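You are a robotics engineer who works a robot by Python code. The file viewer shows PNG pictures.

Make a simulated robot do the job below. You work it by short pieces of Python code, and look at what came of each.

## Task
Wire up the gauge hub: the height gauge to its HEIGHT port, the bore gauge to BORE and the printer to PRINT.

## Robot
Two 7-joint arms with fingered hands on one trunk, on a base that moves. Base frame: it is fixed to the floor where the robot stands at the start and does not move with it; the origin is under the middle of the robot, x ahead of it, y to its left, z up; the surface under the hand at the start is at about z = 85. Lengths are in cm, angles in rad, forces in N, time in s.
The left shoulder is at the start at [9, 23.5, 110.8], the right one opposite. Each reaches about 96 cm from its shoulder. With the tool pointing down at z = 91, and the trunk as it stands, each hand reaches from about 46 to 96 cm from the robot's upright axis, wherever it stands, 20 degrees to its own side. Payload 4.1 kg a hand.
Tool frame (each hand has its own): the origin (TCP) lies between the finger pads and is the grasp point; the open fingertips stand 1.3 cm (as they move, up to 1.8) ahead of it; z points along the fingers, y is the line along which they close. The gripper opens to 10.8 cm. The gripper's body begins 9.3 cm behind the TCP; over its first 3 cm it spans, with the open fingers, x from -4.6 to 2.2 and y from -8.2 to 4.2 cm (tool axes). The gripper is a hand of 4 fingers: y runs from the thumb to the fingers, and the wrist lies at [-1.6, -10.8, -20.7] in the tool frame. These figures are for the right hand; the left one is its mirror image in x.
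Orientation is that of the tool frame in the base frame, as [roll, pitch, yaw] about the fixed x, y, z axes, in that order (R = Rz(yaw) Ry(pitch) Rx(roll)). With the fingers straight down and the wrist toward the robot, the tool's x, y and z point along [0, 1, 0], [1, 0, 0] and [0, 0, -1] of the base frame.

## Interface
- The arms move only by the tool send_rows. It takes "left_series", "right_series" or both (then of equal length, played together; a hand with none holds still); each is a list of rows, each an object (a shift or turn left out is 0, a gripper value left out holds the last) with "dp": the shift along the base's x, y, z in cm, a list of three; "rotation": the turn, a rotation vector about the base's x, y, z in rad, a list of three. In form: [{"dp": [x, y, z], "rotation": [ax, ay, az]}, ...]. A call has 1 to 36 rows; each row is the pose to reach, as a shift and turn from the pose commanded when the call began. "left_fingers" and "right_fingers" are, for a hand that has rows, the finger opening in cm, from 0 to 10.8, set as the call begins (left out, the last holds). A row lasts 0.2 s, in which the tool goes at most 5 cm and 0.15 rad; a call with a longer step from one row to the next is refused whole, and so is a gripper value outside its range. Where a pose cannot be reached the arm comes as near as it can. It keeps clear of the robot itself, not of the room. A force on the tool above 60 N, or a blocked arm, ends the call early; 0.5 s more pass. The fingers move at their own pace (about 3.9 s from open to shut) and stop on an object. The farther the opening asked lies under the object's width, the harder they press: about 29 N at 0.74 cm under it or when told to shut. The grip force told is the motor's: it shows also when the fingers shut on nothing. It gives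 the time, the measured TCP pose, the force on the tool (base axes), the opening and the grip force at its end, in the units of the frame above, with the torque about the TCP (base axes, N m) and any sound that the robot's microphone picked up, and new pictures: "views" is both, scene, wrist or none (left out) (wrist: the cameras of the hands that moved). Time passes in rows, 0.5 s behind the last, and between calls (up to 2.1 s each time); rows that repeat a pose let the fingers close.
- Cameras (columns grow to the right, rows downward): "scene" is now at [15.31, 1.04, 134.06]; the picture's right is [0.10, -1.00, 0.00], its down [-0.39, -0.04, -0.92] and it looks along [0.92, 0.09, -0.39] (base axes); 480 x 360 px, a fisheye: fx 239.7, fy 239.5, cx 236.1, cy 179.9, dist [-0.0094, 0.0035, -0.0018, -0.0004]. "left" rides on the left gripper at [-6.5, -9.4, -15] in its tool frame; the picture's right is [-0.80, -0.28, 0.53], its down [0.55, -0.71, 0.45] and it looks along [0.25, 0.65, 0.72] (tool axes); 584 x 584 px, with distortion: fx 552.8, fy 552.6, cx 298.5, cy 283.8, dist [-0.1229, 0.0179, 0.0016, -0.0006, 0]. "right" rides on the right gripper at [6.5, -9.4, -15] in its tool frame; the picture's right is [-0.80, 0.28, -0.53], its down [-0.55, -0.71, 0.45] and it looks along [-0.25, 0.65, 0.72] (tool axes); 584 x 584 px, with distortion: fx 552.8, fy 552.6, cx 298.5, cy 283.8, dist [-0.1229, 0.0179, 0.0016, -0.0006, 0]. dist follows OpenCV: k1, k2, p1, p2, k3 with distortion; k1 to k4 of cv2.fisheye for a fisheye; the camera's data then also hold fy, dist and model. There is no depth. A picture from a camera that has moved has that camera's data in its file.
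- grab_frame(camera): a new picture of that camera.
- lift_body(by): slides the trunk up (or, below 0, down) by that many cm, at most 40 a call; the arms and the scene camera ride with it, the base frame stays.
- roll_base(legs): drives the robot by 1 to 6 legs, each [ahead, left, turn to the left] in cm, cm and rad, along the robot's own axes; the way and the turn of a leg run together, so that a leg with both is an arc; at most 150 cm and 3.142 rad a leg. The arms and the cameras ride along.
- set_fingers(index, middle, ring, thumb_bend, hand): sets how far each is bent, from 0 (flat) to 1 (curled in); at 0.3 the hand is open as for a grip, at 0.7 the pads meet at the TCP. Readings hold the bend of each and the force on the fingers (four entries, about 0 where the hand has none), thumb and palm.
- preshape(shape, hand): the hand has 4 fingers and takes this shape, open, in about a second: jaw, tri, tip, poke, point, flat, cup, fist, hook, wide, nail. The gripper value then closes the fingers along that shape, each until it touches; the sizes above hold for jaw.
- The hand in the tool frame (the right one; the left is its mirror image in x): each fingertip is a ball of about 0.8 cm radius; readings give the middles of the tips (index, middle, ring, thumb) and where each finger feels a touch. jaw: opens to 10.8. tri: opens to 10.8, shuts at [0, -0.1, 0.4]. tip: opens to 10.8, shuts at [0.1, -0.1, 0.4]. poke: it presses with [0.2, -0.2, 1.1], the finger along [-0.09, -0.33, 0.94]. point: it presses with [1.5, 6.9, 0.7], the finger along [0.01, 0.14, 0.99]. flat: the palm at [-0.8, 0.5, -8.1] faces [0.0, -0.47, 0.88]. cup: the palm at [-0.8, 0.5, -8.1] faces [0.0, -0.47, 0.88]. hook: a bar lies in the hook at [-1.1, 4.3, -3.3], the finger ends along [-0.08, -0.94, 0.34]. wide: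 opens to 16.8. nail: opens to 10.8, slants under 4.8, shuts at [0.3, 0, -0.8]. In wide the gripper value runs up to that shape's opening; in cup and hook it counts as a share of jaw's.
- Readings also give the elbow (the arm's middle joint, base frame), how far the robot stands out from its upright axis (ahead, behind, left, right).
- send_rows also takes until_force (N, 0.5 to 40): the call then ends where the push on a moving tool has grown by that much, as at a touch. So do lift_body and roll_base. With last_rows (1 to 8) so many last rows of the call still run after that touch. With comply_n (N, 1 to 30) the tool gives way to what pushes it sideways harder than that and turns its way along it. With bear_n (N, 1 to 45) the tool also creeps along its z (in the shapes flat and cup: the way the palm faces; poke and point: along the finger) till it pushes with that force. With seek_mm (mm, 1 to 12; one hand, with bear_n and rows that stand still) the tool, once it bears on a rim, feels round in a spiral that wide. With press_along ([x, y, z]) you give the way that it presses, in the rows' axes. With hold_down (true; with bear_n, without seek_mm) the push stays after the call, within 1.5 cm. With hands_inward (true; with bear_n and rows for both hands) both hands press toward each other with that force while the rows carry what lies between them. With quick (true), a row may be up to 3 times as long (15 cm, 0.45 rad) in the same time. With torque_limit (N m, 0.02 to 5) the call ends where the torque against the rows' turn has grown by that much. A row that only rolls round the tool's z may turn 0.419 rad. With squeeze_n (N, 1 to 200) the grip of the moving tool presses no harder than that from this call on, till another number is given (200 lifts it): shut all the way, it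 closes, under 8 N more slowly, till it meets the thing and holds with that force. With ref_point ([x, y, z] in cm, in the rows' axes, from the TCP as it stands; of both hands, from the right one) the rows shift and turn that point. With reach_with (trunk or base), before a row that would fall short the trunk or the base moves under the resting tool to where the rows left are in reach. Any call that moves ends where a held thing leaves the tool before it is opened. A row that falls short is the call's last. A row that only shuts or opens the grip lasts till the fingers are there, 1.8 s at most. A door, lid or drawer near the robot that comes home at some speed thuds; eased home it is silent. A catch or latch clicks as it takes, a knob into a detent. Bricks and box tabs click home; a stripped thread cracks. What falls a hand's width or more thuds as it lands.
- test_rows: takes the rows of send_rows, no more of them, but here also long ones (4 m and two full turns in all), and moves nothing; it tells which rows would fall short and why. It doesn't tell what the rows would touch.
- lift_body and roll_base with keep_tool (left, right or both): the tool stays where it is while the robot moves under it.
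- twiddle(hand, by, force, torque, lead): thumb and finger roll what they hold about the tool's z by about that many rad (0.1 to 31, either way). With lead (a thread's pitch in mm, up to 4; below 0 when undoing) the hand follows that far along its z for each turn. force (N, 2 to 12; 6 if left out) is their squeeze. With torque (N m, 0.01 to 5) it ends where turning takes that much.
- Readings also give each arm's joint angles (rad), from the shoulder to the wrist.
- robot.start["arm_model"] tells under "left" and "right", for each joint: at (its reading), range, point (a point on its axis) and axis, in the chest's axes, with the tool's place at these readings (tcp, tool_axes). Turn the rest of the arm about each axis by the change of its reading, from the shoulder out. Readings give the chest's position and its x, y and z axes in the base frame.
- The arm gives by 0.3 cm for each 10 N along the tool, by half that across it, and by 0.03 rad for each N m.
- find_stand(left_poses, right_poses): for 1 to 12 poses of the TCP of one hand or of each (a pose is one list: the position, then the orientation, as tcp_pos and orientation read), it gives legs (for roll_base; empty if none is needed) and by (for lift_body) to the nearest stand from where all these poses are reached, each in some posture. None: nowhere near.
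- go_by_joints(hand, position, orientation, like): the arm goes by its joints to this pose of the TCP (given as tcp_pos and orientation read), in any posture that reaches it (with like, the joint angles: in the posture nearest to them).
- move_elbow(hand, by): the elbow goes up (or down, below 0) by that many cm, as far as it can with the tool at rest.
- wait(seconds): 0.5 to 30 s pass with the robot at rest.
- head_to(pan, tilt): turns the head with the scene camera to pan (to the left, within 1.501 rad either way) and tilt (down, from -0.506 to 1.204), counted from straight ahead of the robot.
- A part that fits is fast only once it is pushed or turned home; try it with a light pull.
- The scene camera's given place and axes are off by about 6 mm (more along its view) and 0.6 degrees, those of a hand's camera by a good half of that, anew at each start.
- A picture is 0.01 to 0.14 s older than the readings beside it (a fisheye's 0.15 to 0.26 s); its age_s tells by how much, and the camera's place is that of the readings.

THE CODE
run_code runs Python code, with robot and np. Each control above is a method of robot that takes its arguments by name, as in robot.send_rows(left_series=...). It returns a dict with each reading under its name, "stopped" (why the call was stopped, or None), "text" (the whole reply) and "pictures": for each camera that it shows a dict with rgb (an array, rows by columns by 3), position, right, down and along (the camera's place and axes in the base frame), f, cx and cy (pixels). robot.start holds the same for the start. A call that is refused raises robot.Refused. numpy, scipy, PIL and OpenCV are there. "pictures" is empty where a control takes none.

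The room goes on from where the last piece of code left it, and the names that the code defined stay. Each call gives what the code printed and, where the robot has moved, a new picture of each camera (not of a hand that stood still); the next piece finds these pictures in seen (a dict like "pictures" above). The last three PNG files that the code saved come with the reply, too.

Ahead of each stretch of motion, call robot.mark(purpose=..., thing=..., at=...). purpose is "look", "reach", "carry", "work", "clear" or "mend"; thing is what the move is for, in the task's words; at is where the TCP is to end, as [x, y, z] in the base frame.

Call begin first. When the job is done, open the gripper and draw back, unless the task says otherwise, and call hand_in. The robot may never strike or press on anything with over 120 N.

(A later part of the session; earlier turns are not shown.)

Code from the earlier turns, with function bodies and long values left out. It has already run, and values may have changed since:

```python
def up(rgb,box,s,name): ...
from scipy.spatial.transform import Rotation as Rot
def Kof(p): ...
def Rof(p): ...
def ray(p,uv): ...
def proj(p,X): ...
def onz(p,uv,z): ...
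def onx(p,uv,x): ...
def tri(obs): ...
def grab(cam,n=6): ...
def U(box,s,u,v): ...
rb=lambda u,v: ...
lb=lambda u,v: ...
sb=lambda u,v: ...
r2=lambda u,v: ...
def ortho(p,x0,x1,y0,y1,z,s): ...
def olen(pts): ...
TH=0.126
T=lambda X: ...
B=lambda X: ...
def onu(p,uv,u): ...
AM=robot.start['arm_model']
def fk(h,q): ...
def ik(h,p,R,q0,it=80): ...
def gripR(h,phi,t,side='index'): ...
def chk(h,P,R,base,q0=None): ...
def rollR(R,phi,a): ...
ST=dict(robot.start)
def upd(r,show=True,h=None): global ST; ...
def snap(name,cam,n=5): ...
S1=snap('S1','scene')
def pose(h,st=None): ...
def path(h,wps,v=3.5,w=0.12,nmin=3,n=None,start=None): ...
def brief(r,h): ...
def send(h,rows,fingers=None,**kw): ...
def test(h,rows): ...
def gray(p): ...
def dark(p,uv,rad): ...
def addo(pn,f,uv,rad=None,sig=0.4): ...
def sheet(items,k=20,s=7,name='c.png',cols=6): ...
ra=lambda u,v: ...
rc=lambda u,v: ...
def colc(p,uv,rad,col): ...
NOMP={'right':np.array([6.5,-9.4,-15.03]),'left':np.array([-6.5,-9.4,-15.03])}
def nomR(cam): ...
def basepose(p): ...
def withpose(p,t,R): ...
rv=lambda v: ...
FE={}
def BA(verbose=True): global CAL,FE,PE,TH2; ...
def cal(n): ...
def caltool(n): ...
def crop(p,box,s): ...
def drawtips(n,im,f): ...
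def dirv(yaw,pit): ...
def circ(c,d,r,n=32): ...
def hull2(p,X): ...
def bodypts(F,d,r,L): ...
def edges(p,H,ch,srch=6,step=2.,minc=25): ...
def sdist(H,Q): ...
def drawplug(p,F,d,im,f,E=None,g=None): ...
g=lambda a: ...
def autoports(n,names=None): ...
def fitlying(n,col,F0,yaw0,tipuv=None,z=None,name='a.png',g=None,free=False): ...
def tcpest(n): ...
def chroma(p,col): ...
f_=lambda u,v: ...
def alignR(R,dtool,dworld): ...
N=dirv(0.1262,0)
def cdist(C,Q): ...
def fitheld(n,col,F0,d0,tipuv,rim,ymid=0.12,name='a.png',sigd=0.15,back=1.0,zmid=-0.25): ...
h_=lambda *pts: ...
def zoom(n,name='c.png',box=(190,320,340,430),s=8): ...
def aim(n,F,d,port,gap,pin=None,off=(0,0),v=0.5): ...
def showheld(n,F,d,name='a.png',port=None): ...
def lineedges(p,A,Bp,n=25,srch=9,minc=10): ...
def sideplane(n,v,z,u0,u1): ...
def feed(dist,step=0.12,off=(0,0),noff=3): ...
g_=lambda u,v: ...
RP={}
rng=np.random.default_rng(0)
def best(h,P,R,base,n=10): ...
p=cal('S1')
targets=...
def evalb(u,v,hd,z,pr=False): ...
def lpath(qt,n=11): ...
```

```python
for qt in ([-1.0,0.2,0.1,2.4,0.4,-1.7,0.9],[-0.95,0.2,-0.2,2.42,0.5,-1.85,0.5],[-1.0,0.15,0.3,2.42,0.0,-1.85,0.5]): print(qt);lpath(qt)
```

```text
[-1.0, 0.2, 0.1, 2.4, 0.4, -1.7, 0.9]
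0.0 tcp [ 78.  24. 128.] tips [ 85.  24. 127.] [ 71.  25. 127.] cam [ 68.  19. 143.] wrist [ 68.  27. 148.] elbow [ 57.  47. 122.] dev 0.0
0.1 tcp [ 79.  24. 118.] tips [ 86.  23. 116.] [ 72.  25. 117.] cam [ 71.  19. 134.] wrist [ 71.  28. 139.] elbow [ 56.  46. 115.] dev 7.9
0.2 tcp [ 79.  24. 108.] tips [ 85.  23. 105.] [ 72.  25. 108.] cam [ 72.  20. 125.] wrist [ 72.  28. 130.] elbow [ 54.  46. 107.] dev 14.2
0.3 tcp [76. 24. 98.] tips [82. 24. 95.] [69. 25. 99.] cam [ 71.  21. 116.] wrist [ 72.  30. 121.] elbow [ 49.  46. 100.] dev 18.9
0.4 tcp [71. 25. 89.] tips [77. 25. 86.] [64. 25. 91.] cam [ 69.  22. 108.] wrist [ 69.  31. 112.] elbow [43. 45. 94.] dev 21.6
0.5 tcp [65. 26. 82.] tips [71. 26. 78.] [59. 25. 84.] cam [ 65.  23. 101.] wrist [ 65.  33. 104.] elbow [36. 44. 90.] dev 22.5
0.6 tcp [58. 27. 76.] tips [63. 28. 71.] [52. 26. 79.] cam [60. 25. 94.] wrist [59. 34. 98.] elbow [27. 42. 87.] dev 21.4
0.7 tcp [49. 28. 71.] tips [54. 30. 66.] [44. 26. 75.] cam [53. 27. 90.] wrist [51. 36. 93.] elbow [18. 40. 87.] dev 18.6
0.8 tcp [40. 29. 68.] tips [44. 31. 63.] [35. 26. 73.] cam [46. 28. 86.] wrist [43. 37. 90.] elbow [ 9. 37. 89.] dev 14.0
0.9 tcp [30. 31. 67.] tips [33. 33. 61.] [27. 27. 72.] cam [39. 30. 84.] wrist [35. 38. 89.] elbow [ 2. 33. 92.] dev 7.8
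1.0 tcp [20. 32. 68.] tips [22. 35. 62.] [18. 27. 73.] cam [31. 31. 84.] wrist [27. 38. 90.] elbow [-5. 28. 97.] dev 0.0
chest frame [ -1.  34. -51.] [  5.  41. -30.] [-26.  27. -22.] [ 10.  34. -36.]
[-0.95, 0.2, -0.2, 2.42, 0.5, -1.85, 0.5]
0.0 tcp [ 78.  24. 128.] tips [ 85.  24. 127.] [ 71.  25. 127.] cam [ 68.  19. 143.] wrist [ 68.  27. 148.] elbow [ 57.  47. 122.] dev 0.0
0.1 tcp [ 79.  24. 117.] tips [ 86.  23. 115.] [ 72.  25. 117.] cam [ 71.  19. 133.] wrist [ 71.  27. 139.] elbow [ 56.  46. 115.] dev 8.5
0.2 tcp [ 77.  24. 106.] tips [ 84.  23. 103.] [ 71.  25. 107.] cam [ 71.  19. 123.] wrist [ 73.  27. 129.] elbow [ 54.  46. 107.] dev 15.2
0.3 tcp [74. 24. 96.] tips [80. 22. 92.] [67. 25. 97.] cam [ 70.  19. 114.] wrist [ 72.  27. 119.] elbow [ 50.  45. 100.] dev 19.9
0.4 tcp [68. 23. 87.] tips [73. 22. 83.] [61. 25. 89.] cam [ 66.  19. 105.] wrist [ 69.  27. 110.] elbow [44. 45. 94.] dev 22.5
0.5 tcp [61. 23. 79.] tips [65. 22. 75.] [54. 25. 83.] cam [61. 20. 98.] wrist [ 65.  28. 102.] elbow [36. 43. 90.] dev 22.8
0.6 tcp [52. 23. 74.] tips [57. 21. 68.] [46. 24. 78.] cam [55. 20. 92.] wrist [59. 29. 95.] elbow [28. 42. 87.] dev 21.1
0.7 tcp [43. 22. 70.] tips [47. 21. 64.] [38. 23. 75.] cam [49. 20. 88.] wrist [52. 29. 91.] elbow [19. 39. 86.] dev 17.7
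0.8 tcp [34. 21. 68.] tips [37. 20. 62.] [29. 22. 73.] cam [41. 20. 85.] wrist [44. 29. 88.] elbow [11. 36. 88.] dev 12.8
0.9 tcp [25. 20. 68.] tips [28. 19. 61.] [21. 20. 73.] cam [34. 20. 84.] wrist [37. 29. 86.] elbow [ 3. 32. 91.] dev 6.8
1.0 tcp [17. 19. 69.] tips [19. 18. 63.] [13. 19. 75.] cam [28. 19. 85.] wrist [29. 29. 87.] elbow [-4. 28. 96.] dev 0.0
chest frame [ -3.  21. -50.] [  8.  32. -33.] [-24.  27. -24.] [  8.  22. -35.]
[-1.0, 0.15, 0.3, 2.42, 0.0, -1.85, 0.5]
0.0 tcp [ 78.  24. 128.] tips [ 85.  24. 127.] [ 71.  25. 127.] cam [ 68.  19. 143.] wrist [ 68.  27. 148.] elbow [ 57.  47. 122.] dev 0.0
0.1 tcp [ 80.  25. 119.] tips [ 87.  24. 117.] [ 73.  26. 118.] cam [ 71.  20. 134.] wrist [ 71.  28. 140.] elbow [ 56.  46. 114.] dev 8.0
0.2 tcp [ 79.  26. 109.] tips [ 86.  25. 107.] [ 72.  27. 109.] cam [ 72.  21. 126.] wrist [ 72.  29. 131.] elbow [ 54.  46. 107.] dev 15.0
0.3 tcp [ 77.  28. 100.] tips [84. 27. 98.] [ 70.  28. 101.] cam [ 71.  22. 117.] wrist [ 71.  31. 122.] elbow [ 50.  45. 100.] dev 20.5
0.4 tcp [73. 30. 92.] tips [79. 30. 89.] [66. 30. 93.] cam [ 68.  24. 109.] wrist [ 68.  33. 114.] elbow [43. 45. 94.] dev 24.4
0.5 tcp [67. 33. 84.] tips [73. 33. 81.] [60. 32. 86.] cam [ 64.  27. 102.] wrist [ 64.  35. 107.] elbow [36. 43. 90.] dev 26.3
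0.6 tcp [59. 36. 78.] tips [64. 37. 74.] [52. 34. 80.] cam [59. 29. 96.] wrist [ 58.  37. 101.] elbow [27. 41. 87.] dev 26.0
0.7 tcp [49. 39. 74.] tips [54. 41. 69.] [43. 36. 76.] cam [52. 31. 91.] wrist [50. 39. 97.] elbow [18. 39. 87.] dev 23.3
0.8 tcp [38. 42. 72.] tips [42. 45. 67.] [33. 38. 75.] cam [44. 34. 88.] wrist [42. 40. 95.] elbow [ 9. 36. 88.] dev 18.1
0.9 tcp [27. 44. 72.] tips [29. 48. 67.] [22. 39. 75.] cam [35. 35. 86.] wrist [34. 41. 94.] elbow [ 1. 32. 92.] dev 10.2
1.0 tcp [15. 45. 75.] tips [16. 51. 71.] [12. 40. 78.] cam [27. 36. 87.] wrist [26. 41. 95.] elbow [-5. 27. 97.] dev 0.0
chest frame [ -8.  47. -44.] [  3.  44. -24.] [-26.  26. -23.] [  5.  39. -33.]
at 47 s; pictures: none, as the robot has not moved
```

```python
for qt in ([-0.9,0.2,-0.1,2.4,0.3,1.1,0.9],[-0.95,0.2,-0.15,2.35,0.0,0.9,1.5],[-1.0,0.2,-0.3,2.35,0.6,0.5,0.9]): print(qt);lpath(qt)
```

```text
[-0.9, 0.2, -0.1, 2.4, 0.3, 1.1, 0.9]
0.0 tcp [ 78.  24. 128.] tips [ 85.  24. 127.] [ 71.  25. 127.] cam [ 68.  19. 143.] wrist [ 68.  27. 148.] elbow [ 57.  47. 122.] dev 0.0
0.1 tcp [ 82.  19. 120.] tips [ 89.  17. 120.] [ 75.  20. 119.] cam [ 71.  18. 135.] wrist [ 71.  27. 139.] elbow [ 56.  46. 115.] dev 10.1
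0.2 tcp [ 84.  14. 114.] tips [ 91.  12. 115.] [ 77.  15. 112.] cam [ 72.  17. 128.] wrist [ 73.  27. 130.] elbow [ 54.  46. 107.] dev 18.0
0.3 tcp [ 84.  11. 109.] tips [ 90.   9. 111.] [ 77.  12. 106.] cam [ 71.  18. 121.] wrist [ 72.  28. 121.] elbow [ 50.  45. 101.] dev 23.3
0.4 tcp [ 82.  10. 106.] tips [ 89.   8. 109.] [ 76.  10. 103.] cam [ 68.  19. 115.] wrist [ 70.  29. 112.] elbow [45. 44. 95.] dev 25.7
0.5 tcp [ 80.  11. 104.] tips [ 86.  10. 108.] [ 74.   9. 100.] cam [ 64.  21. 109.] wrist [ 65.  29. 104.] elbow [37. 43. 90.] dev 25.5
0.6 tcp [ 75.  14. 104.] tips [ 81.  15. 108.] [71. 11. 99.] cam [ 59.  23. 105.] wrist [60. 30. 98.] elbow [29. 42. 87.] dev 23.0
0.7 tcp [ 70.  18. 103.] tips [ 75.  21. 108.] [66. 14. 99.] cam [ 52.  25. 101.] wrist [53. 31. 93.] elbow [21. 39. 86.] dev 18.8
0.8 tcp [ 62.  23. 104.] tips [ 66.  27. 109.] [ 60.  18. 100.] cam [45. 26. 98.] wrist [46. 32. 90.] elbow [12. 36. 87.] dev 13.4
0.9 tcp [ 53.  27. 105.] tips [ 55.  32. 110.] [ 53.  22. 101.] cam [37. 27. 96.] wrist [38. 32. 88.] elbow [ 4. 32. 90.] dev 7.1
1.0 tcp [ 43.  29. 108.] tips [ 44.  34. 113.] [ 45.  24. 104.] cam [29. 26. 96.] wrist [31. 32. 88.] elbow [-2. 28. 94.] dev 0.0
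chest frame [ 22.  34. -12.] [ 10.  35. -31.] [-23.  27. -25.] [  8.  29. -23.]
[-0.95, 0.2, -0.15, 2.35, 0.0, 0.9, 1.5]
0.0 tcp [ 78.  24. 128.] tips [ 85.  24. 127.] [ 71.  25. 127.] cam [ 68.  19. 143.] wrist [ 68.  27. 148.] elbow [ 57.  47. 122.] dev 0.0
0.1 tcp [ 83.  19. 120.] tips [ 90.  18. 120.] [ 76.  20. 119.] cam [ 72.  18. 135.] wrist [ 71.  27. 139.] elbow [ 56.  46. 115.] dev 10.1
0.2 tcp [ 85.  15. 113.] tips [ 92.  14. 113.] [ 78.  16. 111.] cam [ 73.  18. 128.] wrist [ 73.  27. 129.] elbow [ 54.  46. 107.] dev 18.0
0.3 tcp [ 85.  13. 108.] tips [ 92.  12. 108.] [ 78.  12. 105.] cam [ 73.  18. 121.] wrist [ 72.  28. 120.] elbow [ 50.  45. 100.] dev 23.3
0.4 tcp [ 83.  12. 104.] tips [ 90.  11. 105.] [ 77.  11. 101.] cam [ 70.  20. 114.] wrist [ 69.  29. 111.] elbow [44. 45. 94.] dev 25.9
0.5 tcp [ 80.  12. 101.] tips [ 87.  13. 103.] [74. 10. 98.] cam [ 66.  22. 109.] wrist [ 65.  30. 103.] elbow [36. 43. 90.] dev 26.0
0.6 tcp [76. 14. 99.] tips [ 82.  16. 101.] [70. 11. 97.] cam [ 60.  24. 104.] wrist [59. 31. 97.] elbow [28. 42. 87.] dev 23.8
0.7 tcp [70. 17. 99.] tips [ 76.  20. 101.] [64. 13. 96.] cam [ 53.  26. 100.] wrist [52. 31. 92.] elbow [19. 39. 86.] dev 19.7
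0.8 tcp [62. 20. 99.] tips [ 68.  23. 102.] [58. 16. 97.] cam [44. 27. 98.] wrist [44. 31. 89.] elbow [11. 36. 88.] dev 14.1
0.9 tcp [ 53.  22. 101.] tips [ 58.  26. 105.] [50. 17. 98.] cam [36. 28. 97.] wrist [37. 31. 88.] elbow [ 3. 32. 91.] dev 7.4
1.0 tcp [ 44.  23. 104.] tips [ 48.  27. 108.] [ 41.  18. 100.] cam [27. 27. 97.] wrist [29. 31. 88.] elbow [-4. 28. 96.] dev 0.0
chest frame [ 24.  28. -16.] [  8.  34. -32.] [-24.  27. -24.] [  6.  30. -22.]
[-1.0, 0.2, -0.3, 2.35, 0.6, 0.5, 0.9]
0.0 tcp [ 78.  24. 128.] tips [ 85.  24. 127.] [ 71.  25. 127.] cam [ 68.  19. 143.] wrist [ 68.  27. 148.] elbow [ 57.  47. 122.] dev 0.0
0.1 tcp [ 81.  19. 118.] tips [ 88.  18. 117.] [ 74.  21. 117.] cam [ 71.  18. 134.] wrist [ 72.  27. 138.] elbow [ 56.  46. 114.] dev 9.7
0.2 tcp [ 82.  15. 109.] tips [ 89.  13. 108.] [ 75.  16. 108.] cam [ 72.  17. 125.] wrist [ 74.  27. 127.] elbow [ 54.  46. 107.] dev 17.0
0.3 tcp [ 81.  11. 101.] tips [ 87.   9. 101.] [ 74.  13. 100.] cam [ 71.  17. 117.] wrist [ 73.  27. 117.] elbow [ 49.  45. 100.] dev 22.0
0.4 tcp [78.  9. 95.] tips [84.  7. 95.] [71. 10. 94.] cam [ 69.  17. 109.] wrist [ 70.  27. 107.] elbow [43. 45. 94.] dev 24.6
0.5 tcp [74.  8. 91.] tips [81.  6. 91.] [67.  8. 89.] cam [ 64.  18. 103.] wrist [64. 27. 99.] elbow [35. 43. 90.] dev 25.1
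0.6 tcp [70.  8. 88.] tips [77.  8. 89.] [64.  7. 87.] cam [59. 20. 98.] wrist [58. 28. 92.] elbow [27. 41. 87.] dev 23.5
0.7 tcp [66. 11. 87.] tips [73. 11. 88.] [60.  8. 86.] cam [52. 21. 94.] wrist [50. 28. 87.] elbow [18. 39. 87.] dev 20.1
0.8 tcp [61. 14. 86.] tips [68. 17. 87.] [56. 10. 85.] cam [45. 22. 92.] wrist [42. 27. 84.] elbow [ 9. 36. 88.] dev 15.0
0.9 tcp [55. 19. 87.] tips [61. 23. 88.] [51. 13. 86.] cam [38. 23. 91.] wrist [34. 27. 83.] elbow [ 1. 32. 92.] dev 8.2
1.0 tcp [49. 24. 89.] tips [53. 29. 90.] [46. 17. 88.] cam [30. 23. 92.] wrist [26. 26. 83.] elbow [-5. 27. 97.] dev 0.0
chest frame [ 28.  29. -30.] [  6.  29. -36.] [-26.  26. -23.] [ 10.  27. -27.]
at 47 s; pictures: none, as the robot has not moved
```

```python
q0=np.array(ST['left_joint angles']);C=np.array(ST['chest position'])+[0,0,8]
def spheres(q):
    p,R,pts,_=fk('left',q)
    return p,np.array([p+R@[0,7,0],p+R@[0,-6,0],p+R@[1,0,-9],p+R@NOMP['left'],pts[5],pts[3],(pts[3]+pts[5])/2]),np.array([3.5,1.5,5.5,2.5,5.5,8.6,5.5])
def cost(qt,pr=False):
    pa=spheres(q0)[0];pb,Sb,rad=spheres(qt);e=(pb-pa)/np.linalg.norm(pb-pa);dev=0;tab=99;wall=99;body=99
    for s in np.linspace(0.1,1,10):
        p,S,rad=spheres(q0+(qt-q0)*s);W=T(S+C);dev=max(dev,np.linalg.norm(np.cross(p-pa,e)))
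        tab=min(tab,(np.hypot(np.clip(47.5-W[:,0],0,None),np.clip(W[:,2]-85,0,None))-rad).min());wall=min(wall,(57-W[:,1]-rad).min())
        dd=np.hypot(np.clip(S[:5,0]-22,0,None),np.clip(S[:5,1]-17,0,None))-rad[:5]; sh=np.linalg.norm(S[:5]-[8.5,25,0],axis=1)-rad[:5]-10
        body=min(body,dd.min(),sh.min())
    hd=.55;ext=(Sb[:,0]*np.sin(hd)+Sb[:,1]*np.cos(hd)+rad).max();fw=(Sb[:,0]+rad).max()
    if pr: print(qt.round(2),'dev',dev,'table',tab,'wall',wall,'body',body,'ext',ext,'fw',fw)
    return 5*max(0,dev-18)+5*max(0,10-tab)+5*max(0,5-body)+ext+0.7*fw
from scipy.optimize import differential_evolution
s_=differential_evolution(cost,[(-1.0,.5),(0.1,.5),(-.8,.8),(1.8,2.42),(-1.5,2.6),(-1.9,1.8),(-1.5,2.8)],popsize=8,maxiter=35,seed=1,polish=False)
cost(s_.x,True);lpath(s_.x)
```

```text
[-1.    0.27  0.75  2.21  0.48  1.78  1.86] dev 17.686915180537436 table 10.0235299925102 wall -4.339513142812805 body 9.569961317663513 ext 52.19315453268048 fw 0.9220290023021853
0.0 tcp [ 78.  24. 128.] tips [ 85.  24. 127.] [ 71.  25. 127.] cam [ 68.  19. 143.] wrist [ 68.  27. 148.] elbow [ 57.  47. 122.] dev 0.0
0.1 tcp [ 83.  19. 124.] tips [ 90.  17. 124.] [ 76.  19. 122.] cam [ 71.  20. 139.] wrist [ 71.  30. 141.] elbow [ 56.  47. 115.] dev 6.0
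0.2 tcp [ 86.  16. 123.] tips [ 93.  15. 124.] [ 79.  16. 120.] cam [ 73.  23. 135.] wrist [ 72.  32. 133.] elbow [ 54.  47. 108.] dev 8.2
0.3 tcp [ 87.  18. 123.] tips [ 94.  18. 125.] [ 81.  16. 120.] cam [ 72.  27. 130.] wrist [ 72.  36. 125.] elbow [ 49.  47. 101.] dev 7.0
0.4 tcp [ 86.  24. 123.] tips [ 92.  26. 126.] [ 80.  21. 120.] cam [ 69.  34. 125.] wrist [ 69.  40. 117.] elbow [43. 46. 96.] dev 6.1
0.5 tcp [ 81.  33. 122.] tips [ 86.  36. 126.] [ 77.  28. 120.] cam [ 64.  40. 119.] wrist [ 65.  44. 110.] elbow [36. 46. 91.] dev 10.4
0.6 tcp [ 72.  42. 121.] tips [ 77.  46. 125.] [ 69.  36. 118.] cam [ 56.  46. 113.] wrist [ 58.  48. 103.] elbow [27. 44. 89.] dev 15.5
0.7 tcp [ 60.  48. 120.] tips [ 63.  53. 124.] [ 58.  42. 117.] cam [ 46.  49. 108.] wrist [50. 51. 99.] elbow [18. 42. 89.] dev 17.7
0.8 tcp [ 46.  50. 119.] tips [ 47.  55. 124.] [ 46.  44. 115.] cam [ 34.  51. 104.] wrist [40. 54. 96.] elbow [10. 40. 90.] dev 15.4
0.9 tcp [ 32.  48. 119.] tips [ 32.  52. 124.] [ 32.  43. 114.] cam [ 23.  51. 102.] wrist [30. 55. 96.] elbow [ 2. 36. 94.] dev 8.9
1.0 tcp [ 19.  43. 118.] tips [ 18.  45. 125.] [ 20.  39. 113.] cam [ 12.  50. 103.] wrist [20. 56. 99.] elbow [-5. 32. 99.] dev 0.0
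chest frame [-4. 44. -1.] [ -5.  58. -20.] [-26.  31. -20.] [-11.  51. -17.]
at 47 s; pictures: none, as the robot has not moved
```

```python
def cost(qt,pr=False):
    pa=spheres(q0)[0];pb,Sb,rad=spheres(qt);e=(pb-pa)/np.linalg.norm(pb-pa);dev=0;tab=99;wall=99;body=99;we=99
    for s in np.linspace(0.1,1,10):
        p,S,rad=spheres(q0+(qt-q0)*s);W=T(S+C);dev=max(dev,np.linalg.norm(np.cross(p-pa,e)))
        tab=min(tab,(np.hypot(np.clip(47.5-W[:,0],0,None),np.clip(W[:,2]-85,0,None))-rad).min());wl=(57-W[:,1]-rad);wall=min(wall,wl[:5].min());we=min(we,wl[5])
        dd=np.hypot(np.clip(S[:5,0]-22,0,None),np.clip(S[:5,1]-17,0,None))-rad[:5]; sh=np.linalg.norm(S[:5]-[8.5,25,0],axis=1)-rad[:5]-10
        body=min(body,dd.min(),sh.min())
    hd=.55;ext=(Sb[:,0]*np.sin(hd)+Sb[:,1]*np.cos(hd)+rad).max();fw=(Sb[:,0]+rad).max()
    if pr: print(qt.round(2),'dev',dev,'table',tab,'wall',wall,we,'body',body,'ext',ext,'fw',fw)
    return 5*max(0,dev-18)+5*max(0,10-tab)+5*max(0,4-body)+5*max(0,8-wall)+20*max(0,2-we)+ext+0.4*fw
s_=differential_evolution(cost,[(-1.0,.5),(0.05,.5),(-.8,.8),(1.8,2.42),(-1.5,2.6),(-1.9,1.8),(-1.5,2.8)],popsize=10,maxiter=50,seed=1,polish=False)
cost(s_.x,True);lpath(s_.x)
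for q in ([0.1,0.25,-0.1,2.42,0.4,-0.9,0.9],):
    cost(np.array(q),True);lpath(q)
```

```text
[-1.    0.28  0.2   2.38  0.45  1.74  0.56] dev 17.33518353659905 table 9.664787052465647 wall 8.569943974511894 1.996387035520046 body 5.64030081569906 ext 45.9314909239167 fw 12.65032980202189
0.0 tcp [ 78.  24. 128.] tips [ 85.  24. 127.] [ 71.  25. 127.] cam [ 68.  19. 143.] wrist [ 68.  27. 148.] elbow [ 57.  47. 122.] dev 0.0
0.1 tcp [ 82.  18. 122.] tips [ 89.  16. 122.] [ 76.  20. 120.] cam [ 70.  19. 136.] wrist [ 71.  28. 140.] elbow [ 56.  46. 115.] dev 8.6
0.2 tcp [ 85.  14. 118.] tips [ 91.  12. 119.] [ 78.  15. 114.] cam [ 71.  19. 130.] wrist [ 72.  29. 131.] elbow [ 54.  46. 108.] dev 14.5
0.3 tcp [ 85.  13. 115.] tips [ 91.  11. 118.] [ 79.  13. 111.] cam [ 70.  21. 124.] wrist [ 72.  31. 122.] elbow [ 49.  46. 101.] dev 17.3
0.4 tcp [ 84.  14. 114.] tips [ 89.  13. 118.] [ 79.  13. 109.] cam [ 68.  24. 117.] wrist [ 69.  33. 113.] elbow [43. 46. 95.] dev 17.3
0.5 tcp [ 80.  19. 113.] tips [ 85.  20. 119.] [ 77.  16. 108.] cam [ 63.  27. 112.] wrist [ 65.  35. 106.] elbow [36. 45. 91.] dev 15.5
0.6 tcp [ 74.  25. 113.] tips [ 78.  28. 119.] [ 72.  21. 107.] cam [ 57.  30. 106.] wrist [ 59.  37. 100.] elbow [27. 44. 89.] dev 13.5
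0.7 tcp [ 66.  32. 112.] tips [ 67.  35. 118.] [ 66.  27. 107.] cam [ 50.  32. 102.] wrist [52. 39. 95.] elbow [19. 42. 88.] dev 11.9
0.8 tcp [ 55.  37. 112.] tips [ 54.  41. 118.] [ 57.  32. 108.] cam [42. 34. 99.] wrist [44. 40. 92.] elbow [10. 39. 90.] dev 10.0
0.9 tcp [ 42.  39. 113.] tips [ 39.  43. 119.] [ 46.  35. 109.] cam [33. 34. 97.] wrist [36. 41. 91.] elbow [ 2. 36. 93.] dev 6.2
1.0 tcp [ 29.  38. 114.] tips [ 24.  41. 119.] [ 34.  35. 111.] cam [25. 34. 97.] wrist [27. 42. 91.] elbow [-5. 31. 98.] dev 0.0
chest frame [ 7. 41. -5.] [  5.  45. -28.] [-26.  30. -21.] [  4.  36. -23.]
[ 0.1   0.25 -0.1   2.42  0.4  -0.9   0.9 ] dev 5.706348023651795 table 2.496425580483871 wall 25.544620330817132 3.189944826188901 body 15.307792869121787 ext 53.992720703105846 fw 66.6351344714832
0.0 tcp [ 78.  24. 128.] tips [ 85.  24. 127.] [ 71.  25. 127.] cam [ 68.  19. 143.] wrist [ 68.  27. 148.] elbow [ 57.  47. 122.] dev 0.0
0.1 tcp [ 80.  21. 123.] tips [ 87.  19. 123.] [ 74.  22. 122.] cam [ 70.  17. 138.] wrist [ 69.  26. 143.] elbow [ 58.  45. 117.] dev 2.5
0.2 tcp [ 82.  17. 119.] tips [ 89.  16. 119.] [ 75.  19. 118.] cam [ 70.  16. 134.] wrist [ 71.  25. 138.] elbow [ 58.  44. 113.] dev 4.3
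0.3 tcp [ 82.  14. 116.] tips [ 89.  12. 116.] [ 76.  15. 114.] cam [ 70.  15. 130.] wrist [ 71.  24. 133.] elbow [ 57.  43. 108.] dev 5.3
0.4 tcp [ 82.  11. 112.] tips [ 89.   9. 113.] [ 76.  12. 110.] cam [ 70.  14. 127.] wrist [ 71.  23. 129.] elbow [ 56.  41. 103.] dev 5.7
0.5 tcp [ 82.   9. 110.] tips [ 88.   7. 111.] [ 75.  10. 107.] cam [ 69.  13. 123.] wrist [ 70.  23. 124.] elbow [54. 39. 99.] dev 5.7
0.6 tcp [ 81.   7. 108.] tips [ 88.   5. 109.] [ 75.   8. 105.] cam [ 68.  13. 120.] wrist [ 68.  23. 120.] elbow [51. 38. 94.] dev 5.2
0.7 tcp [ 80.   6. 107.] tips [ 87.   5. 108.] [ 74.   6. 103.] cam [ 66.  13. 117.] wrist [ 66.  23. 116.] elbow [48. 36. 91.] dev 4.5
0.8 tcp [ 79.   6. 106.] tips [ 85.   5. 108.] [ 73.   5. 102.] cam [ 64.  13. 115.] wrist [ 64.  23. 112.] elbow [44. 34. 87.] dev 3.4
0.9 tcp [ 78.   7. 105.] tips [ 84.   6. 108.] [ 72.   5. 101.] cam [ 62.  14. 113.] wrist [ 62.  23. 109.] elbow [39. 31. 85.] dev 2.0
1.0 tcp [ 76.   8. 105.] tips [ 83.   9. 108.] [ 71.   6. 101.] cam [ 60.  15. 111.] wrist [ 59.  23. 106.] elbow [35. 29. 83.] dev 0.0
chest frame [ 57.  17. -14.] [ 38.  30. -13.] [ 14.  33. -37.] [40. 22. -8.]
at 47 s; pictures: none, as the robot has not moved
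```

```python
t_,R_=pose('right')
F,yw=RP['R1'];Rg=gripR('right',yw,0);Ph=F-dirv(yw,0)*1.95;Ph[2]=91
rows=path('right',[(t_-R_[:,2]*3.2-N*0.8,None),(np.array([82,-2,95.5]),rollR(gripR('right',-.3,0),-.3,.4)),(Ph,Rg)],v=2.5,w=.11)
rt=test('right',rows)
if 'every row is in reach' in rt:
    robot.mark(purpose='reach',thing='red lead (bore gauge), first plug',at=[Ph[0],Ph[1],85.3])
    r=send('right',rows)
    R20=snap('R20','right');S20=snap('S20','scene',10);up(S20['rgb'],(195,115,285,175),14,'b.png')
```

```text
15 rows: every row is in reach
right fingertips at the last pose, as now bent (base frame): [[73.1, -14.3, 91.7], [74.8, -12.2, 96.1], [74.2, -10.5, 97.0], [76.6, -12.4, 91.9]]
t 51.3 stopped: None | pos [ 74.73 -13.12  90.78] T [ 72.49 -22.41  90.78] F [-1.1, 0.6, -0.2] M [-0.03, 0.0, 0.01] w 2.37 gf 0.1
  ff [0.0, 0.0, 0.0, 0.0, 0.0, 0.1] bend [0.7, 0.93, 0.95, 0.3] tips [[0.23, 1.97, -0.68], [-0.78, -0.43, -5.14], [-2.74, -0.63, -5.98], [0.01, -2.0, -0.92]] 
  q [1.525, 0.597, -1.698, 1.138, -1.141, 1.817, 0.318] elbowT [ 58.6 -39.3 122. ]
   right joints allow a turn about the tool's z of : [2.618, -3.316]
at 51 s; pictures: scene, right, b.png
```

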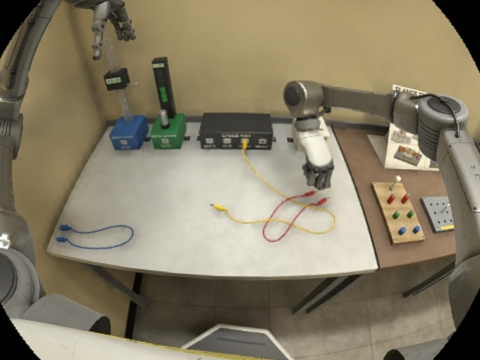

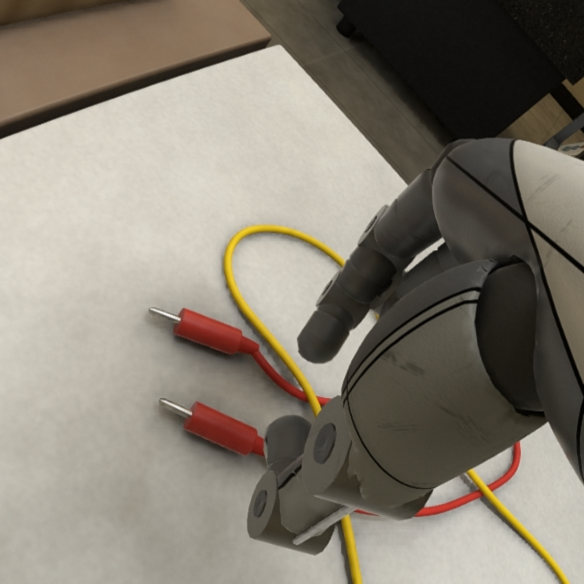

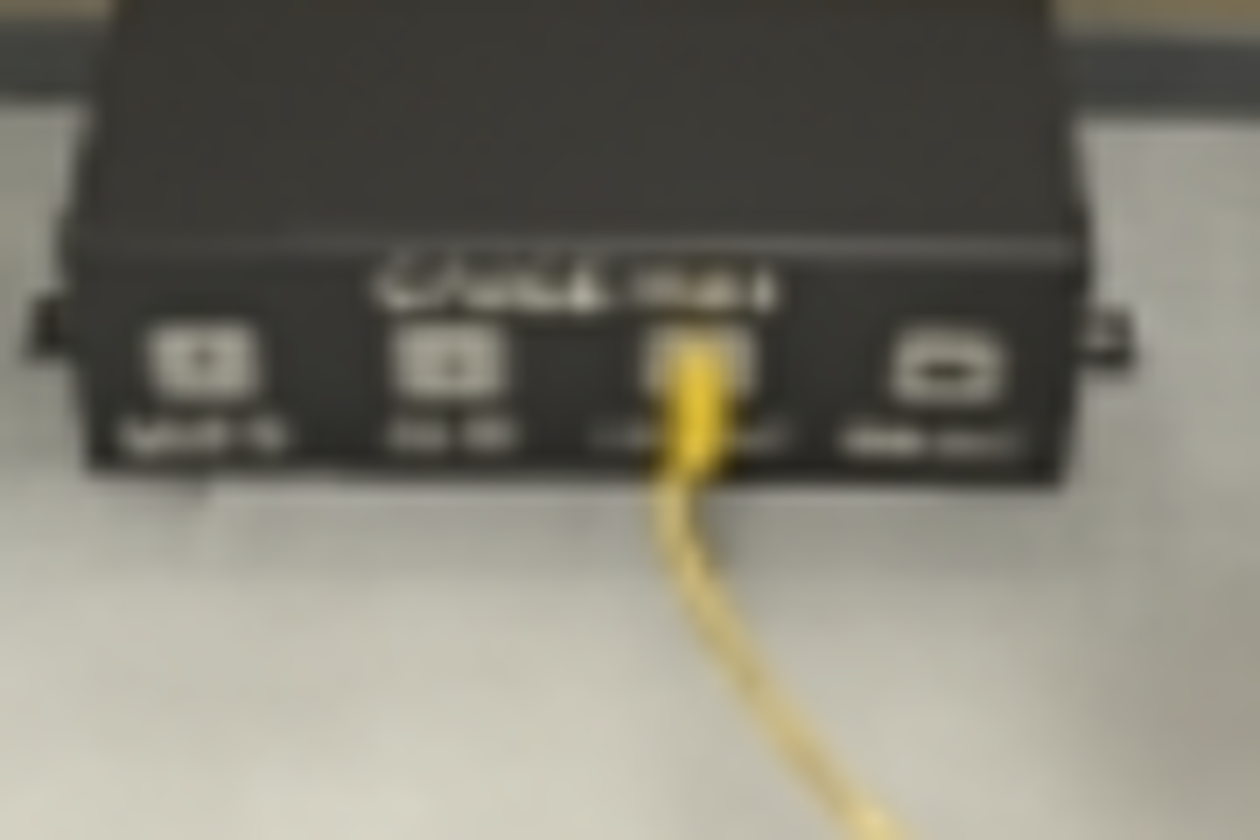

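```python
r=upd(robot.lift_body(by=8,keep_tool='right'));brief(r,'right');print(r['chest position'],r['left_joint angles'])
qt=np.array([-0.98,0.22,0.2,2.36,0.45,1.70,0.56])
q0=np.array(ST['left_joint angles']);C=np.array(ST['chest position']);cost(qt,True)
Pl,Rl=lpath(qt)
robot.mark(purpose='clear',thing='idle left arm, away from the wall so the base can turn to the gauges',at=Pl.round(1).tolist())
try:
    r=upd(robot.go_by_joints(hand='left',position=Pl.tolist(),orientation=Rot.from_matrix(Rl).as_euler('xyz').tolist(),like=qt.tolist()));brief(r,'left');print(r['stands out'])
except robot.Refused as e: print('refused',e)
```

```text
t 53.1 stopped: None | pos [ 74.69 -13.1   90.79] T [ 72.45 -22.38  90.79] F [0.0, -0.2, 0.9] M [-0.02, 0.03, 0.01] w 2.37 gf 0.0
  ff [0.0, 0.0, 0.0, 0.0, 0.1, 0.0] bend [0.7, 0.93, 0.95, 0.3] tips [[0.23, 1.97, -0.68], [-0.78, -0.43, -5.14], [-2.74, -0.63, -5.98], [0.01, -2.0, -0.92]] 
  q [1.417, 0.518, -1.731, 1.033, -1.204, 1.737, 0.269] elbowT [ 58.9 -37.9 124.7]
[17.28, 0.16, 127.5] [1.15, 1.161, -0.216, 2.054, 1.332, -1.995, 0.89]
[-0.98  0.22  0.2   2.36  0.45  1.7   0.56] dev 17.967057547327354 table 8.686080459558692 wall 8.787511527767258 2.196741757445311 body 6.342370822950851 ext 45.10629393246073 fw 13.188963705543266
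0.0 tcp [ 78.  24. 136.] tips [ 85.  24. 135.] [ 71.  25. 135.] cam [ 68.  19. 151.] wrist [ 68.  27. 156.] elbow [ 57.  47. 130.] dev 0.0
0.1 tcp [ 82.  18. 130.] tips [ 89.  16. 130.] [ 76.  20. 128.] cam [ 70.  18. 144.] wrist [ 71.  28. 148.] elbow [ 56.  46. 123.] dev 8.8
0.2 tcp [ 85.  14. 125.] tips [ 91.  11. 127.] [ 78.  15. 122.] cam [ 71.  19. 138.] wrist [ 72.  29. 139.] elbow [ 54.  46. 115.] dev 14.9
0.3 tcp [ 85.  12. 123.] tips [ 91.  10. 126.] [ 79.  13. 119.] cam [ 70.  21. 131.] wrist [ 72.  30. 130.] elbow [ 49.  46. 108.] dev 17.9
0.4 tcp [ 84.  14. 122.] tips [ 89.  13. 126.] [ 79.  13. 117.] cam [ 68.  23. 125.] wrist [ 69.  32. 121.] elbow [ 43.  45. 103.] dev 18.0
0.5 tcp [ 81.  18. 121.] tips [ 85.  19. 126.] [ 77.  16. 115.] cam [ 64.  26. 119.] wrist [ 65.  34. 113.] elbow [36. 44. 98.] dev 16.2
0.6 tcp [ 75.  25. 120.] tips [ 78.  28. 126.] [ 73.  21. 115.] cam [ 58.  29. 114.] wrist [ 59.  36. 107.] elbow [27. 42. 96.] dev 14.2
0.7 tcp [ 67.  32. 119.] tips [ 68.  36. 125.] [ 67.  27. 114.] cam [ 51.  32. 109.] wrist [ 52.  38. 102.] elbow [19. 40. 95.] dev 12.7
0.8 tcp [ 55.  37. 119.] tips [ 55.  41. 125.] [ 58.  32. 114.] cam [ 42.  33. 106.] wrist [44. 40. 99.] elbow [10. 37. 97.] dev 10.7
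0.9 tcp [ 42.  40. 120.] tips [ 40.  43. 125.] [ 47.  35. 116.] cam [ 34.  33. 104.] wrist [35. 40. 97.] elbow [  2.  34. 100.] dev 6.7
1.0 tcp [ 29.  38. 121.] tips [ 25.  41. 126.] [ 35.  36. 118.] cam [ 25.  33. 104.] wrist [27. 41. 98.] elbow [ -4.  29. 105.] dev 0.0
chest frame [ 7. 42. -6.] [  4.  44. -30.] [-25.  28. -23.] [  4.  35. -24.]
refused it found no way there; nothing moved
at 53 s; pictures: scene, left
```

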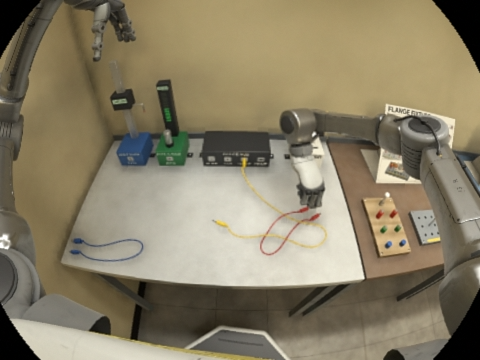

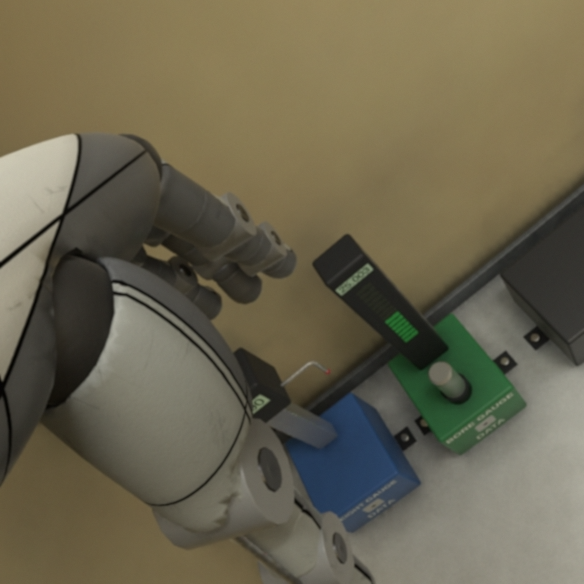

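```python
def lpose(qt):
    C=np.array(ST['chest position']);CR=np.array(ST['chest axes']).T;p,R,_,_=fk('left',qt);return CR@p+C,Rot.from_matrix(CR@R).as_matrix()
def testpose(h,P,R):
    p0,R0_=pose(h);r=robot.test_rows(**{h+'_series':[{'dp':(P-p0).tolist(),'rotation':Rot.from_matrix(R@R0_.T).as_rotvec().tolist()}]});print(r['text'],'\n')
for q in ([-0.98,0.22,0.2,2.36,0.45,1.70,0.56],[-0.9,0.25,0.1,2.3,0.4,1.3,0.7],[0.1,0.3,-0.1,2.3,0.4,-0.9,0.9],[-0.9,0.3,0.0,2.3,0.4,0.6,0.9],[-0.6,0.2,-0.1,1.3,0.3,-0.6,0.9]):
    print(q);testpose('left',*lpose(q))
```

```text
[-0.98, 0.22, 0.2, 2.36, 0.45, 1.7, 0.56]
left hand would fall short: row 1 (row 1: joint 2, 4 at its end (1 is at the shoulder); short by 38.6 cm and 1.815 rad; another posture of the arm reaches the last pose; with reach_with the robot looks for a place from which the rows are in reach)
left fingertips at the last pose, as now bent (base frame): [[19.3, 42.3, 125.0], [19.8, 44.1, 125.1], [20.2, 45.9, 124.7], [29.1, 40.6, 117.7]] 

[-0.9, 0.25, 0.1, 2.3, 0.4, 1.3, 0.7]
left hand would fall short: row 1 (row 1: joint 4, 7 at its end (1 is at the shoulder); short by 28.8 cm and 1.414 rad; another posture of the arm reaches the last pose; with reach_with the robot looks for a place from which the rows are in reach)
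left fingertips at the last pose, as now bent (base frame): [[33.1, 43.5, 121.0], [33.9, 45.2, 120.5], [34.4, 46.8, 119.8], [38.7, 38.9, 111.1]] 

[0.1, 0.3, -0.1, 2.3, 0.4, -0.9, 0.9]
every row is in reach
left fingertips at the last pose, as now bent (base frame): [[82.5, 20.6, 110.3], [82.8, 21.8, 108.9], [82.9, 23.2, 107.7], [72.2, 17.8, 104.2]] 

[-0.9, 0.3, 0.0, 2.3, 0.4, 0.6, 0.9]
left hand would fall short: row 1 (row 1: joint 4, 7 at its end (1 is at the shoulder); short by 23.5 cm and 0.925 rad; another posture of the arm reaches the last pose; with reach_with the robot looks for a place from which the rows are in reach)
left fingertips at the last pose, as now bent (base frame): [[48.8, 42.3, 108.0], [49.4, 43.4, 106.6], [49.6, 44.6, 105.2], [45.6, 34.6, 98.9]] 

[-0.6, 0.2, -0.1, 1.3, 0.3, -0.6, 0.9]
left hand would fall short: row 1 (row 1: joint 4, 6 at its end (1 is at the shoulder); short by 83.2 cm and 0.96 rad; another posture of the arm reaches the last pose; with reach_with the robot looks for a place from which the rows are in reach)
left fingertips at the last pose, as now bent (base frame): [[26.8, 39.0, 41.3], [25.2, 40.0, 41.0], [23.7, 41.0, 41.2], [20.3, 31.2, 48.2]]
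at 53 s; pictures: scene
```

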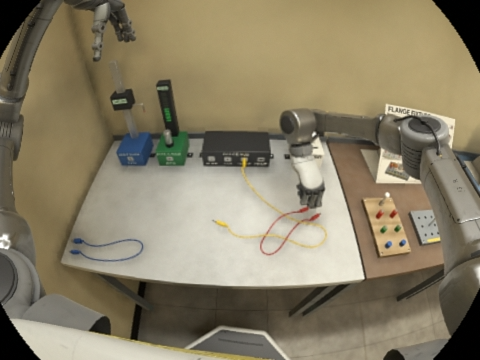

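```python
def goq(qt):
    Pl,Rl=lpose(qt)
    robot.mark(purpose='clear',thing='idle left arm, away from the wall so the base can turn to the gauges',at=Pl.round(1).tolist())
    try:
        r=upd(robot.go_by_joints(hand='left',position=Pl.tolist(),orientation=Rot.from_matrix(Rl).as_euler('xyz').tolist(),like=list(map(float,qt))));brief(r,'left');print(r['stands out']);return True
    except robot.Refused as e: print('refused',e);return False
for qt in ([-0.85,0.22,0.22,2.25,0.45,1.5,0.7],[-0.7,0.2,0.2,2.3,0.3,1.6,1.2]):
    qt=np.array(qt);cost(qt,True)
    if goq(qt): break
```

```text
[-0.85  0.22  0.22  2.25  0.45  1.5   0.7 ] dev 17.93145827148466 table 7.591031792588609 wall 7.603891442049893 2.317878470283846 body 9.150491260686955 ext 49.876602758393275 fw 19.172509407505473
refused it found no way there; nothing moved
[-0.7  0.2  0.2  2.3  0.3  1.6  1.2] dev 15.50922485208429 table 7.178551129050357 wall 10.956322277425535 2.5153492059147187 body 4.344561228027835 ext 50.21402930450972 fw 19.527727252905727
refused it found no way there; nothing moved
at 53 s; pictures: scene
```

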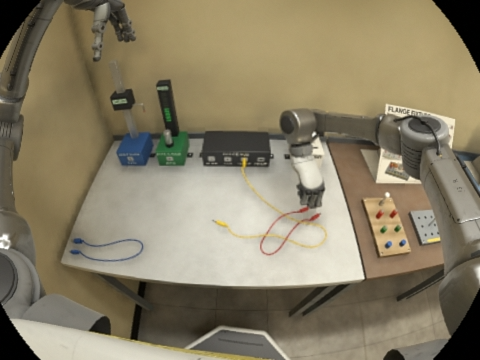

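```python
qt=np.array([0.15,0.3,0.0,2.3,0.6,-0.5,0.9]);cost(qt,True);lpath(qt,6)
ok=goq(qt)
```

```text
[ 0.15  0.3   0.    2.3   0.6  -0.5   0.9 ] dev 5.918227770211692 table 2.309320878103714 wall 25.088247811260967 3.119051465769127 body 20.20361288815362 ext 59.23321371026648 fw 68.68568371473178
0.0 tcp [ 78.  24. 136.] tips [ 85.  24. 135.] [ 71.  25. 135.] cam [ 68.  19. 151.] wrist [ 68.  27. 156.] elbow [ 57.  47. 130.] dev 0.0
0.2 tcp [ 82.  16. 129.] tips [ 89.  14. 129.] [ 76.  18. 127.] cam [ 70.  16. 144.] wrist [ 71.  26. 147.] elbow [ 58.  44. 121.] dev 3.7
0.4 tcp [ 84.  10. 124.] tips [ 90.   8. 126.] [ 77.  11. 122.] cam [ 71.  15. 137.] wrist [ 72.  25. 138.] elbow [ 56.  41. 112.] dev 5.5
0.6 tcp [ 83.   7. 122.] tips [ 90.   5. 125.] [ 77.   7. 118.] cam [ 70.  15. 131.] wrist [ 71.  25. 129.] elbow [ 52.  38. 104.] dev 5.9
0.8 tcp [ 82.   7. 121.] tips [ 88.   7. 125.] [ 77.   6. 117.] cam [ 67.  17. 126.] wrist [ 68.  26. 121.] elbow [45. 35. 97.] dev 4.3
1.0 tcp [ 80.  11. 120.] tips [ 85.  13. 124.] [ 75.   8. 116.] cam [ 63.  19. 121.] wrist [ 63.  26. 114.] elbow [37. 31. 92.] dev 0.0
chest frame [61. 21. -7.] [ 42.  34. -14.] [ 16.  35. -36.] [43. 27. -7.]
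refused it found no way there; nothing moved
at 53 s; pictures: scene
```

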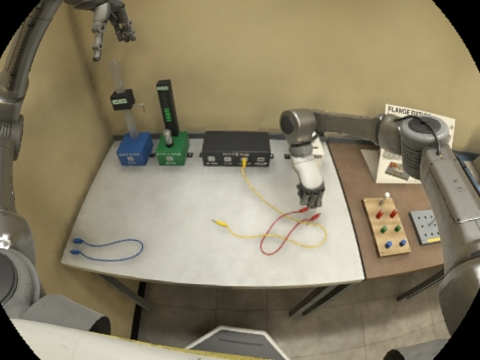

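```python
qa=q0+(np.array([0.15,0.3,0.0,2.3,0.6,-0.5,0.9])-q0)*0.25
Pa,Ra=lpose(qa);Pa=Pa+B([0,-7,0])
rows=path('left',[(Pa,Ra)],v=3.2);rt=test('left',rows)
robot.mark(purpose='clear',thing='idle left arm, away from the wall so the base can turn to the gauges',at=Pa.round(1).tolist())
r=send('left',rows);print(r['stands out'])
q0=np.array(ST['left_joint angles'])
qt=np.array([-0.98,0.22,0.2,2.36,0.45,1.70,0.56]);cost(qt,True);lpath(qt)
```

```text
7 rows: every row is in reach
left fingertips at the last pose, as now bent (base frame): [[86.9, 15.7, 128.7], [87.3, 17.5, 128.1], [87.6, 19.3, 128.0], [75.2, 18.9, 126.3]]
t 55.6 stopped: None | pos [ 80.82  17.33 127.73] T [ 82.36   7.04 127.73] F [1.2, -0.4, -0.6] M [0.02, 0.01, 0.03] w 10.78 gf 0.2
  ff [0.0, 0.0, 0.0, 0.1, 0.1, 0.1] bend [0.3, 0.3, 0.3, 0.3] tips [[-0.91, 6.12, 0.44], [1.01, 6.21, 0.42], [2.75, 6.15, -0.01], [0.72, -6.1, 0.13]] 
  q [1.063, 1.004, -0.449, 2.155, 1.124, -1.494, 1.112] elbowT [ 58.8  42.7 124. ]
   left joints allow a turn about the tool's z of : [3.84, -2.094]
[76.9, 28.9, 58.1, 38.7]
[-0.98  0.22  0.2   2.36  0.45  1.7   0.56] dev 10.771923524778195 table 7.015616717799672 wall 9.592693164952486 5.445846474184188 body 6.342370822950851 ext 45.10629393246073 fw 13.188963705543266
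0.0 tcp [ 82.   7. 128.] tips [ 89.   5. 128.] [ 75.   9. 126.] cam [ 70.   9. 142.] wrist [ 71.  18. 145.] elbow [ 59.  43. 124.] dev 0.0
0.1 tcp [ 82.   3. 125.] tips [ 88.   0. 126.] [ 76.   5. 122.] cam [ 70.  10. 138.] wrist [ 72.  20. 138.] elbow [ 57.  43. 117.] dev 4.8
0.2 tcp [ 82.   2. 124.] tips [ 88.  -1. 126.] [ 76.   3. 120.] cam [ 69.  12. 133.] wrist [ 72.  22. 130.] elbow [ 54.  43. 110.] dev 6.8
0.3 tcp [ 81.   3. 123.] tips [ 86.   2. 127.] [ 75.   3. 119.] cam [ 67.  16. 128.] wrist [ 70.  24. 123.] elbow [ 48.  43. 104.] dev 6.4
0.4 tcp [ 79.   8. 123.] tips [ 84.   8. 128.] [ 74.   6. 118.] cam [ 64.  20. 122.] wrist [ 67.  27. 116.] elbow [42. 42. 99.] dev 4.7
0.5 tcp [ 76.  15. 122.] tips [ 80.  16. 128.] [ 72.  11. 117.] cam [ 60.  23. 117.] wrist [ 63.  30. 110.] elbow [34. 42. 96.] dev 5.5
0.6 tcp [ 70.  22. 121.] tips [ 73.  26. 127.] [ 69.  18. 117.] cam [ 54.  27. 112.] wrist [ 57.  33. 105.] elbow [26. 40. 94.] dev 8.6
0.7 tcp [ 63.  30. 120.] tips [ 64.  34. 126.] [ 63.  24. 116.] cam [ 48.  30. 108.] wrist [ 51.  35. 101.] elbow [17. 38. 95.] dev 10.8
0.8 tcp [ 53.  36. 120.] tips [ 51.  40. 125.] [ 55.  30. 115.] cam [ 41.  31. 106.] wrist [43. 38. 98.] elbow [ 9. 36. 97.] dev 10.3
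0.9 tcp [ 41.  39. 120.] tips [ 38.  42. 125.] [ 45.  34. 116.] cam [ 33.  32. 104.] wrist [35. 40. 97.] elbow [  2.  33. 100.] dev 6.6
1.0 tcp [ 29.  38. 121.] tips [ 25.  41. 126.] [ 35.  36. 118.] cam [ 25.  33. 104.] wrist [27. 41. 98.] elbow [ -4.  29. 105.] dev 0.0
chest frame [ 7. 42. -6.] [  4.  44. -30.] [-25.  28. -23.] [  4.  35. -24.]
at 56 s; pictures: scene, left
```

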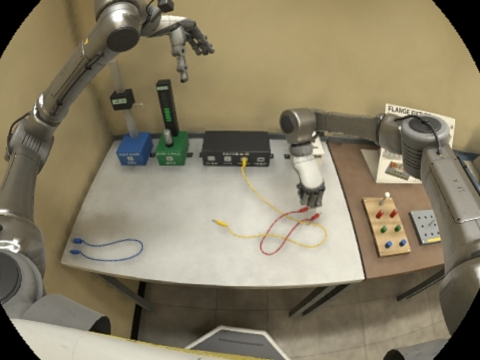

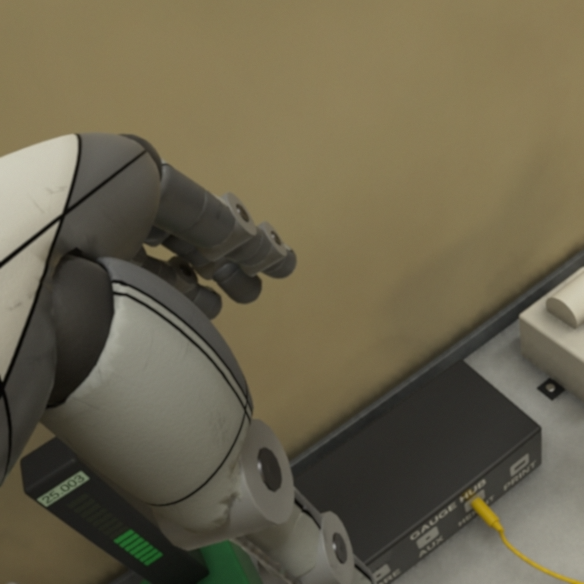

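```python
L2=snap('L2','left');up(L2['rgb'],(400,440,560,580),7,'a.png')
ok=goq(qt)
if not ok:
    qt=np.array([-0.9,0.22,0.2,2.33,0.45,1.5,0.7]);cost(qt,True);ok=goq(qt)
```

```text
refused it found no way there; nothing moved
[-0.9   0.22  0.2   2.33  0.45  1.5   0.7 ] dev 9.734888581374328 table 7.022645678662121 wall 9.253711686010774 5.580759166910548 body 7.361535737197531 ext 48.11398950935143 fw 17.833181543113284
refused it found no way there; nothing moved
at 56 s; pictures: scene, a.png
```

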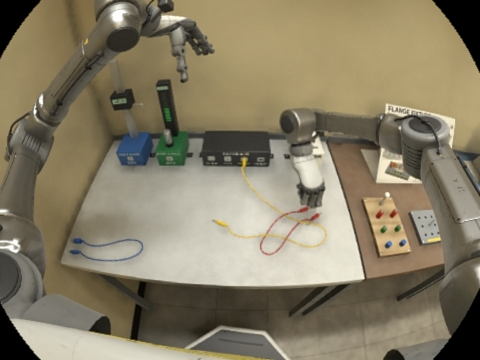

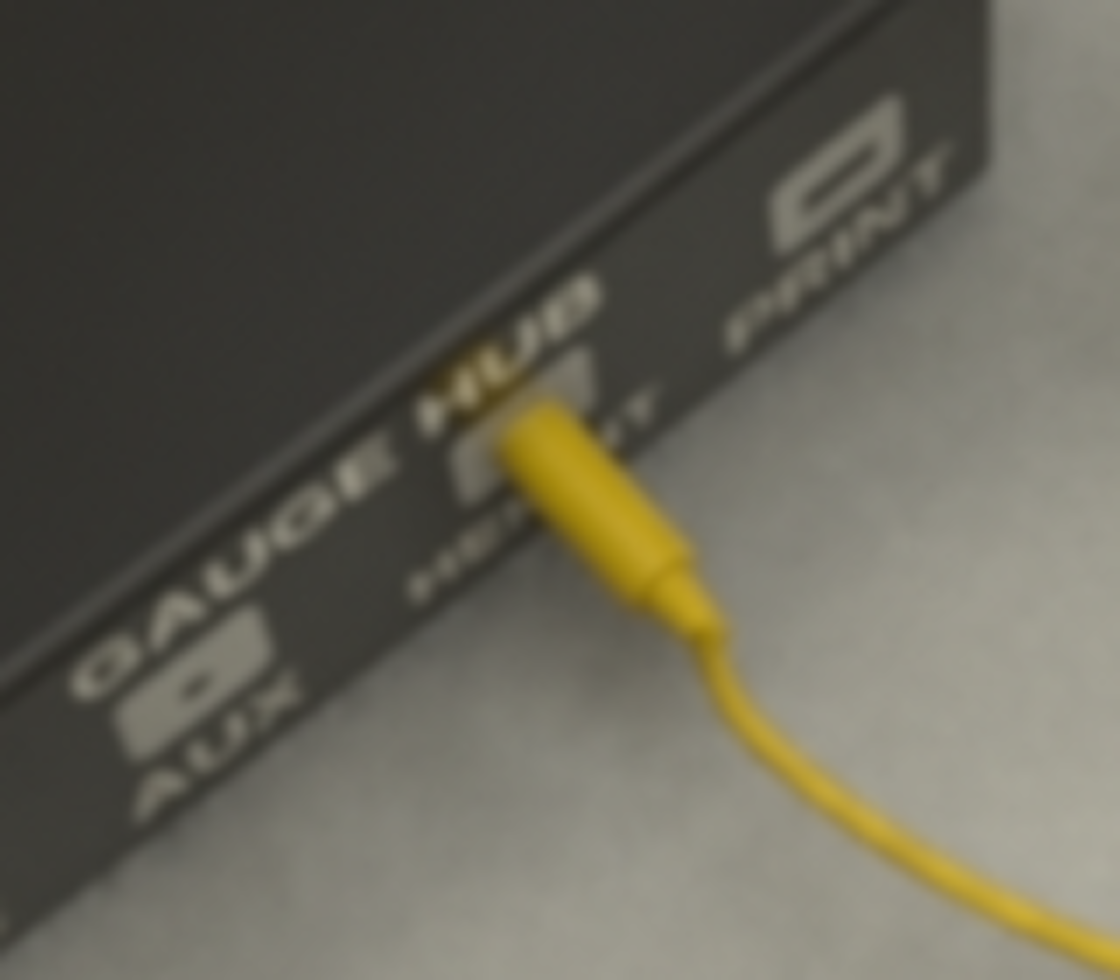

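```python
qt=np.array([-0.95,0.22,0.15,2.36,0.45,1.6,0.6])
for s in (0.8,0.6,0.4,0.2):
    print(s)
    if goq(q0+(qt-q0)*s): break
```

```text
0.8
refused it found no way there; nothing moved
0.6
refused it found no way there; nothing moved
0.4
refused it found no way there; nothing moved
0.2
t 57.5 stopped: None | pos [ 80.72  11.73 123.01] T [ 81.55   1.49 123.01] F [0.3, 0.0, -0.1] M [0.02, -0.02, -0.01] w 10.78 gf 0.0
  ff [0.0, 0.0, 0.0, 0.1, 0.0, 0.0] bend [0.3, 0.3, 0.3, 0.3] tips [[-0.91, 6.12, 0.44], [1.01, 6.21, 0.42], [2.75, 6.15, -0.01], [0.72, -6.1, 0.13]] 
  q [0.932, 1.251, -0.901, 2.183, 0.682, -0.387, 1.55] elbowT [ 52.6  49.4 125.1]
[76.9, 28.9, 63.1, 38.7]
at 57 s; pictures: scene, left
```

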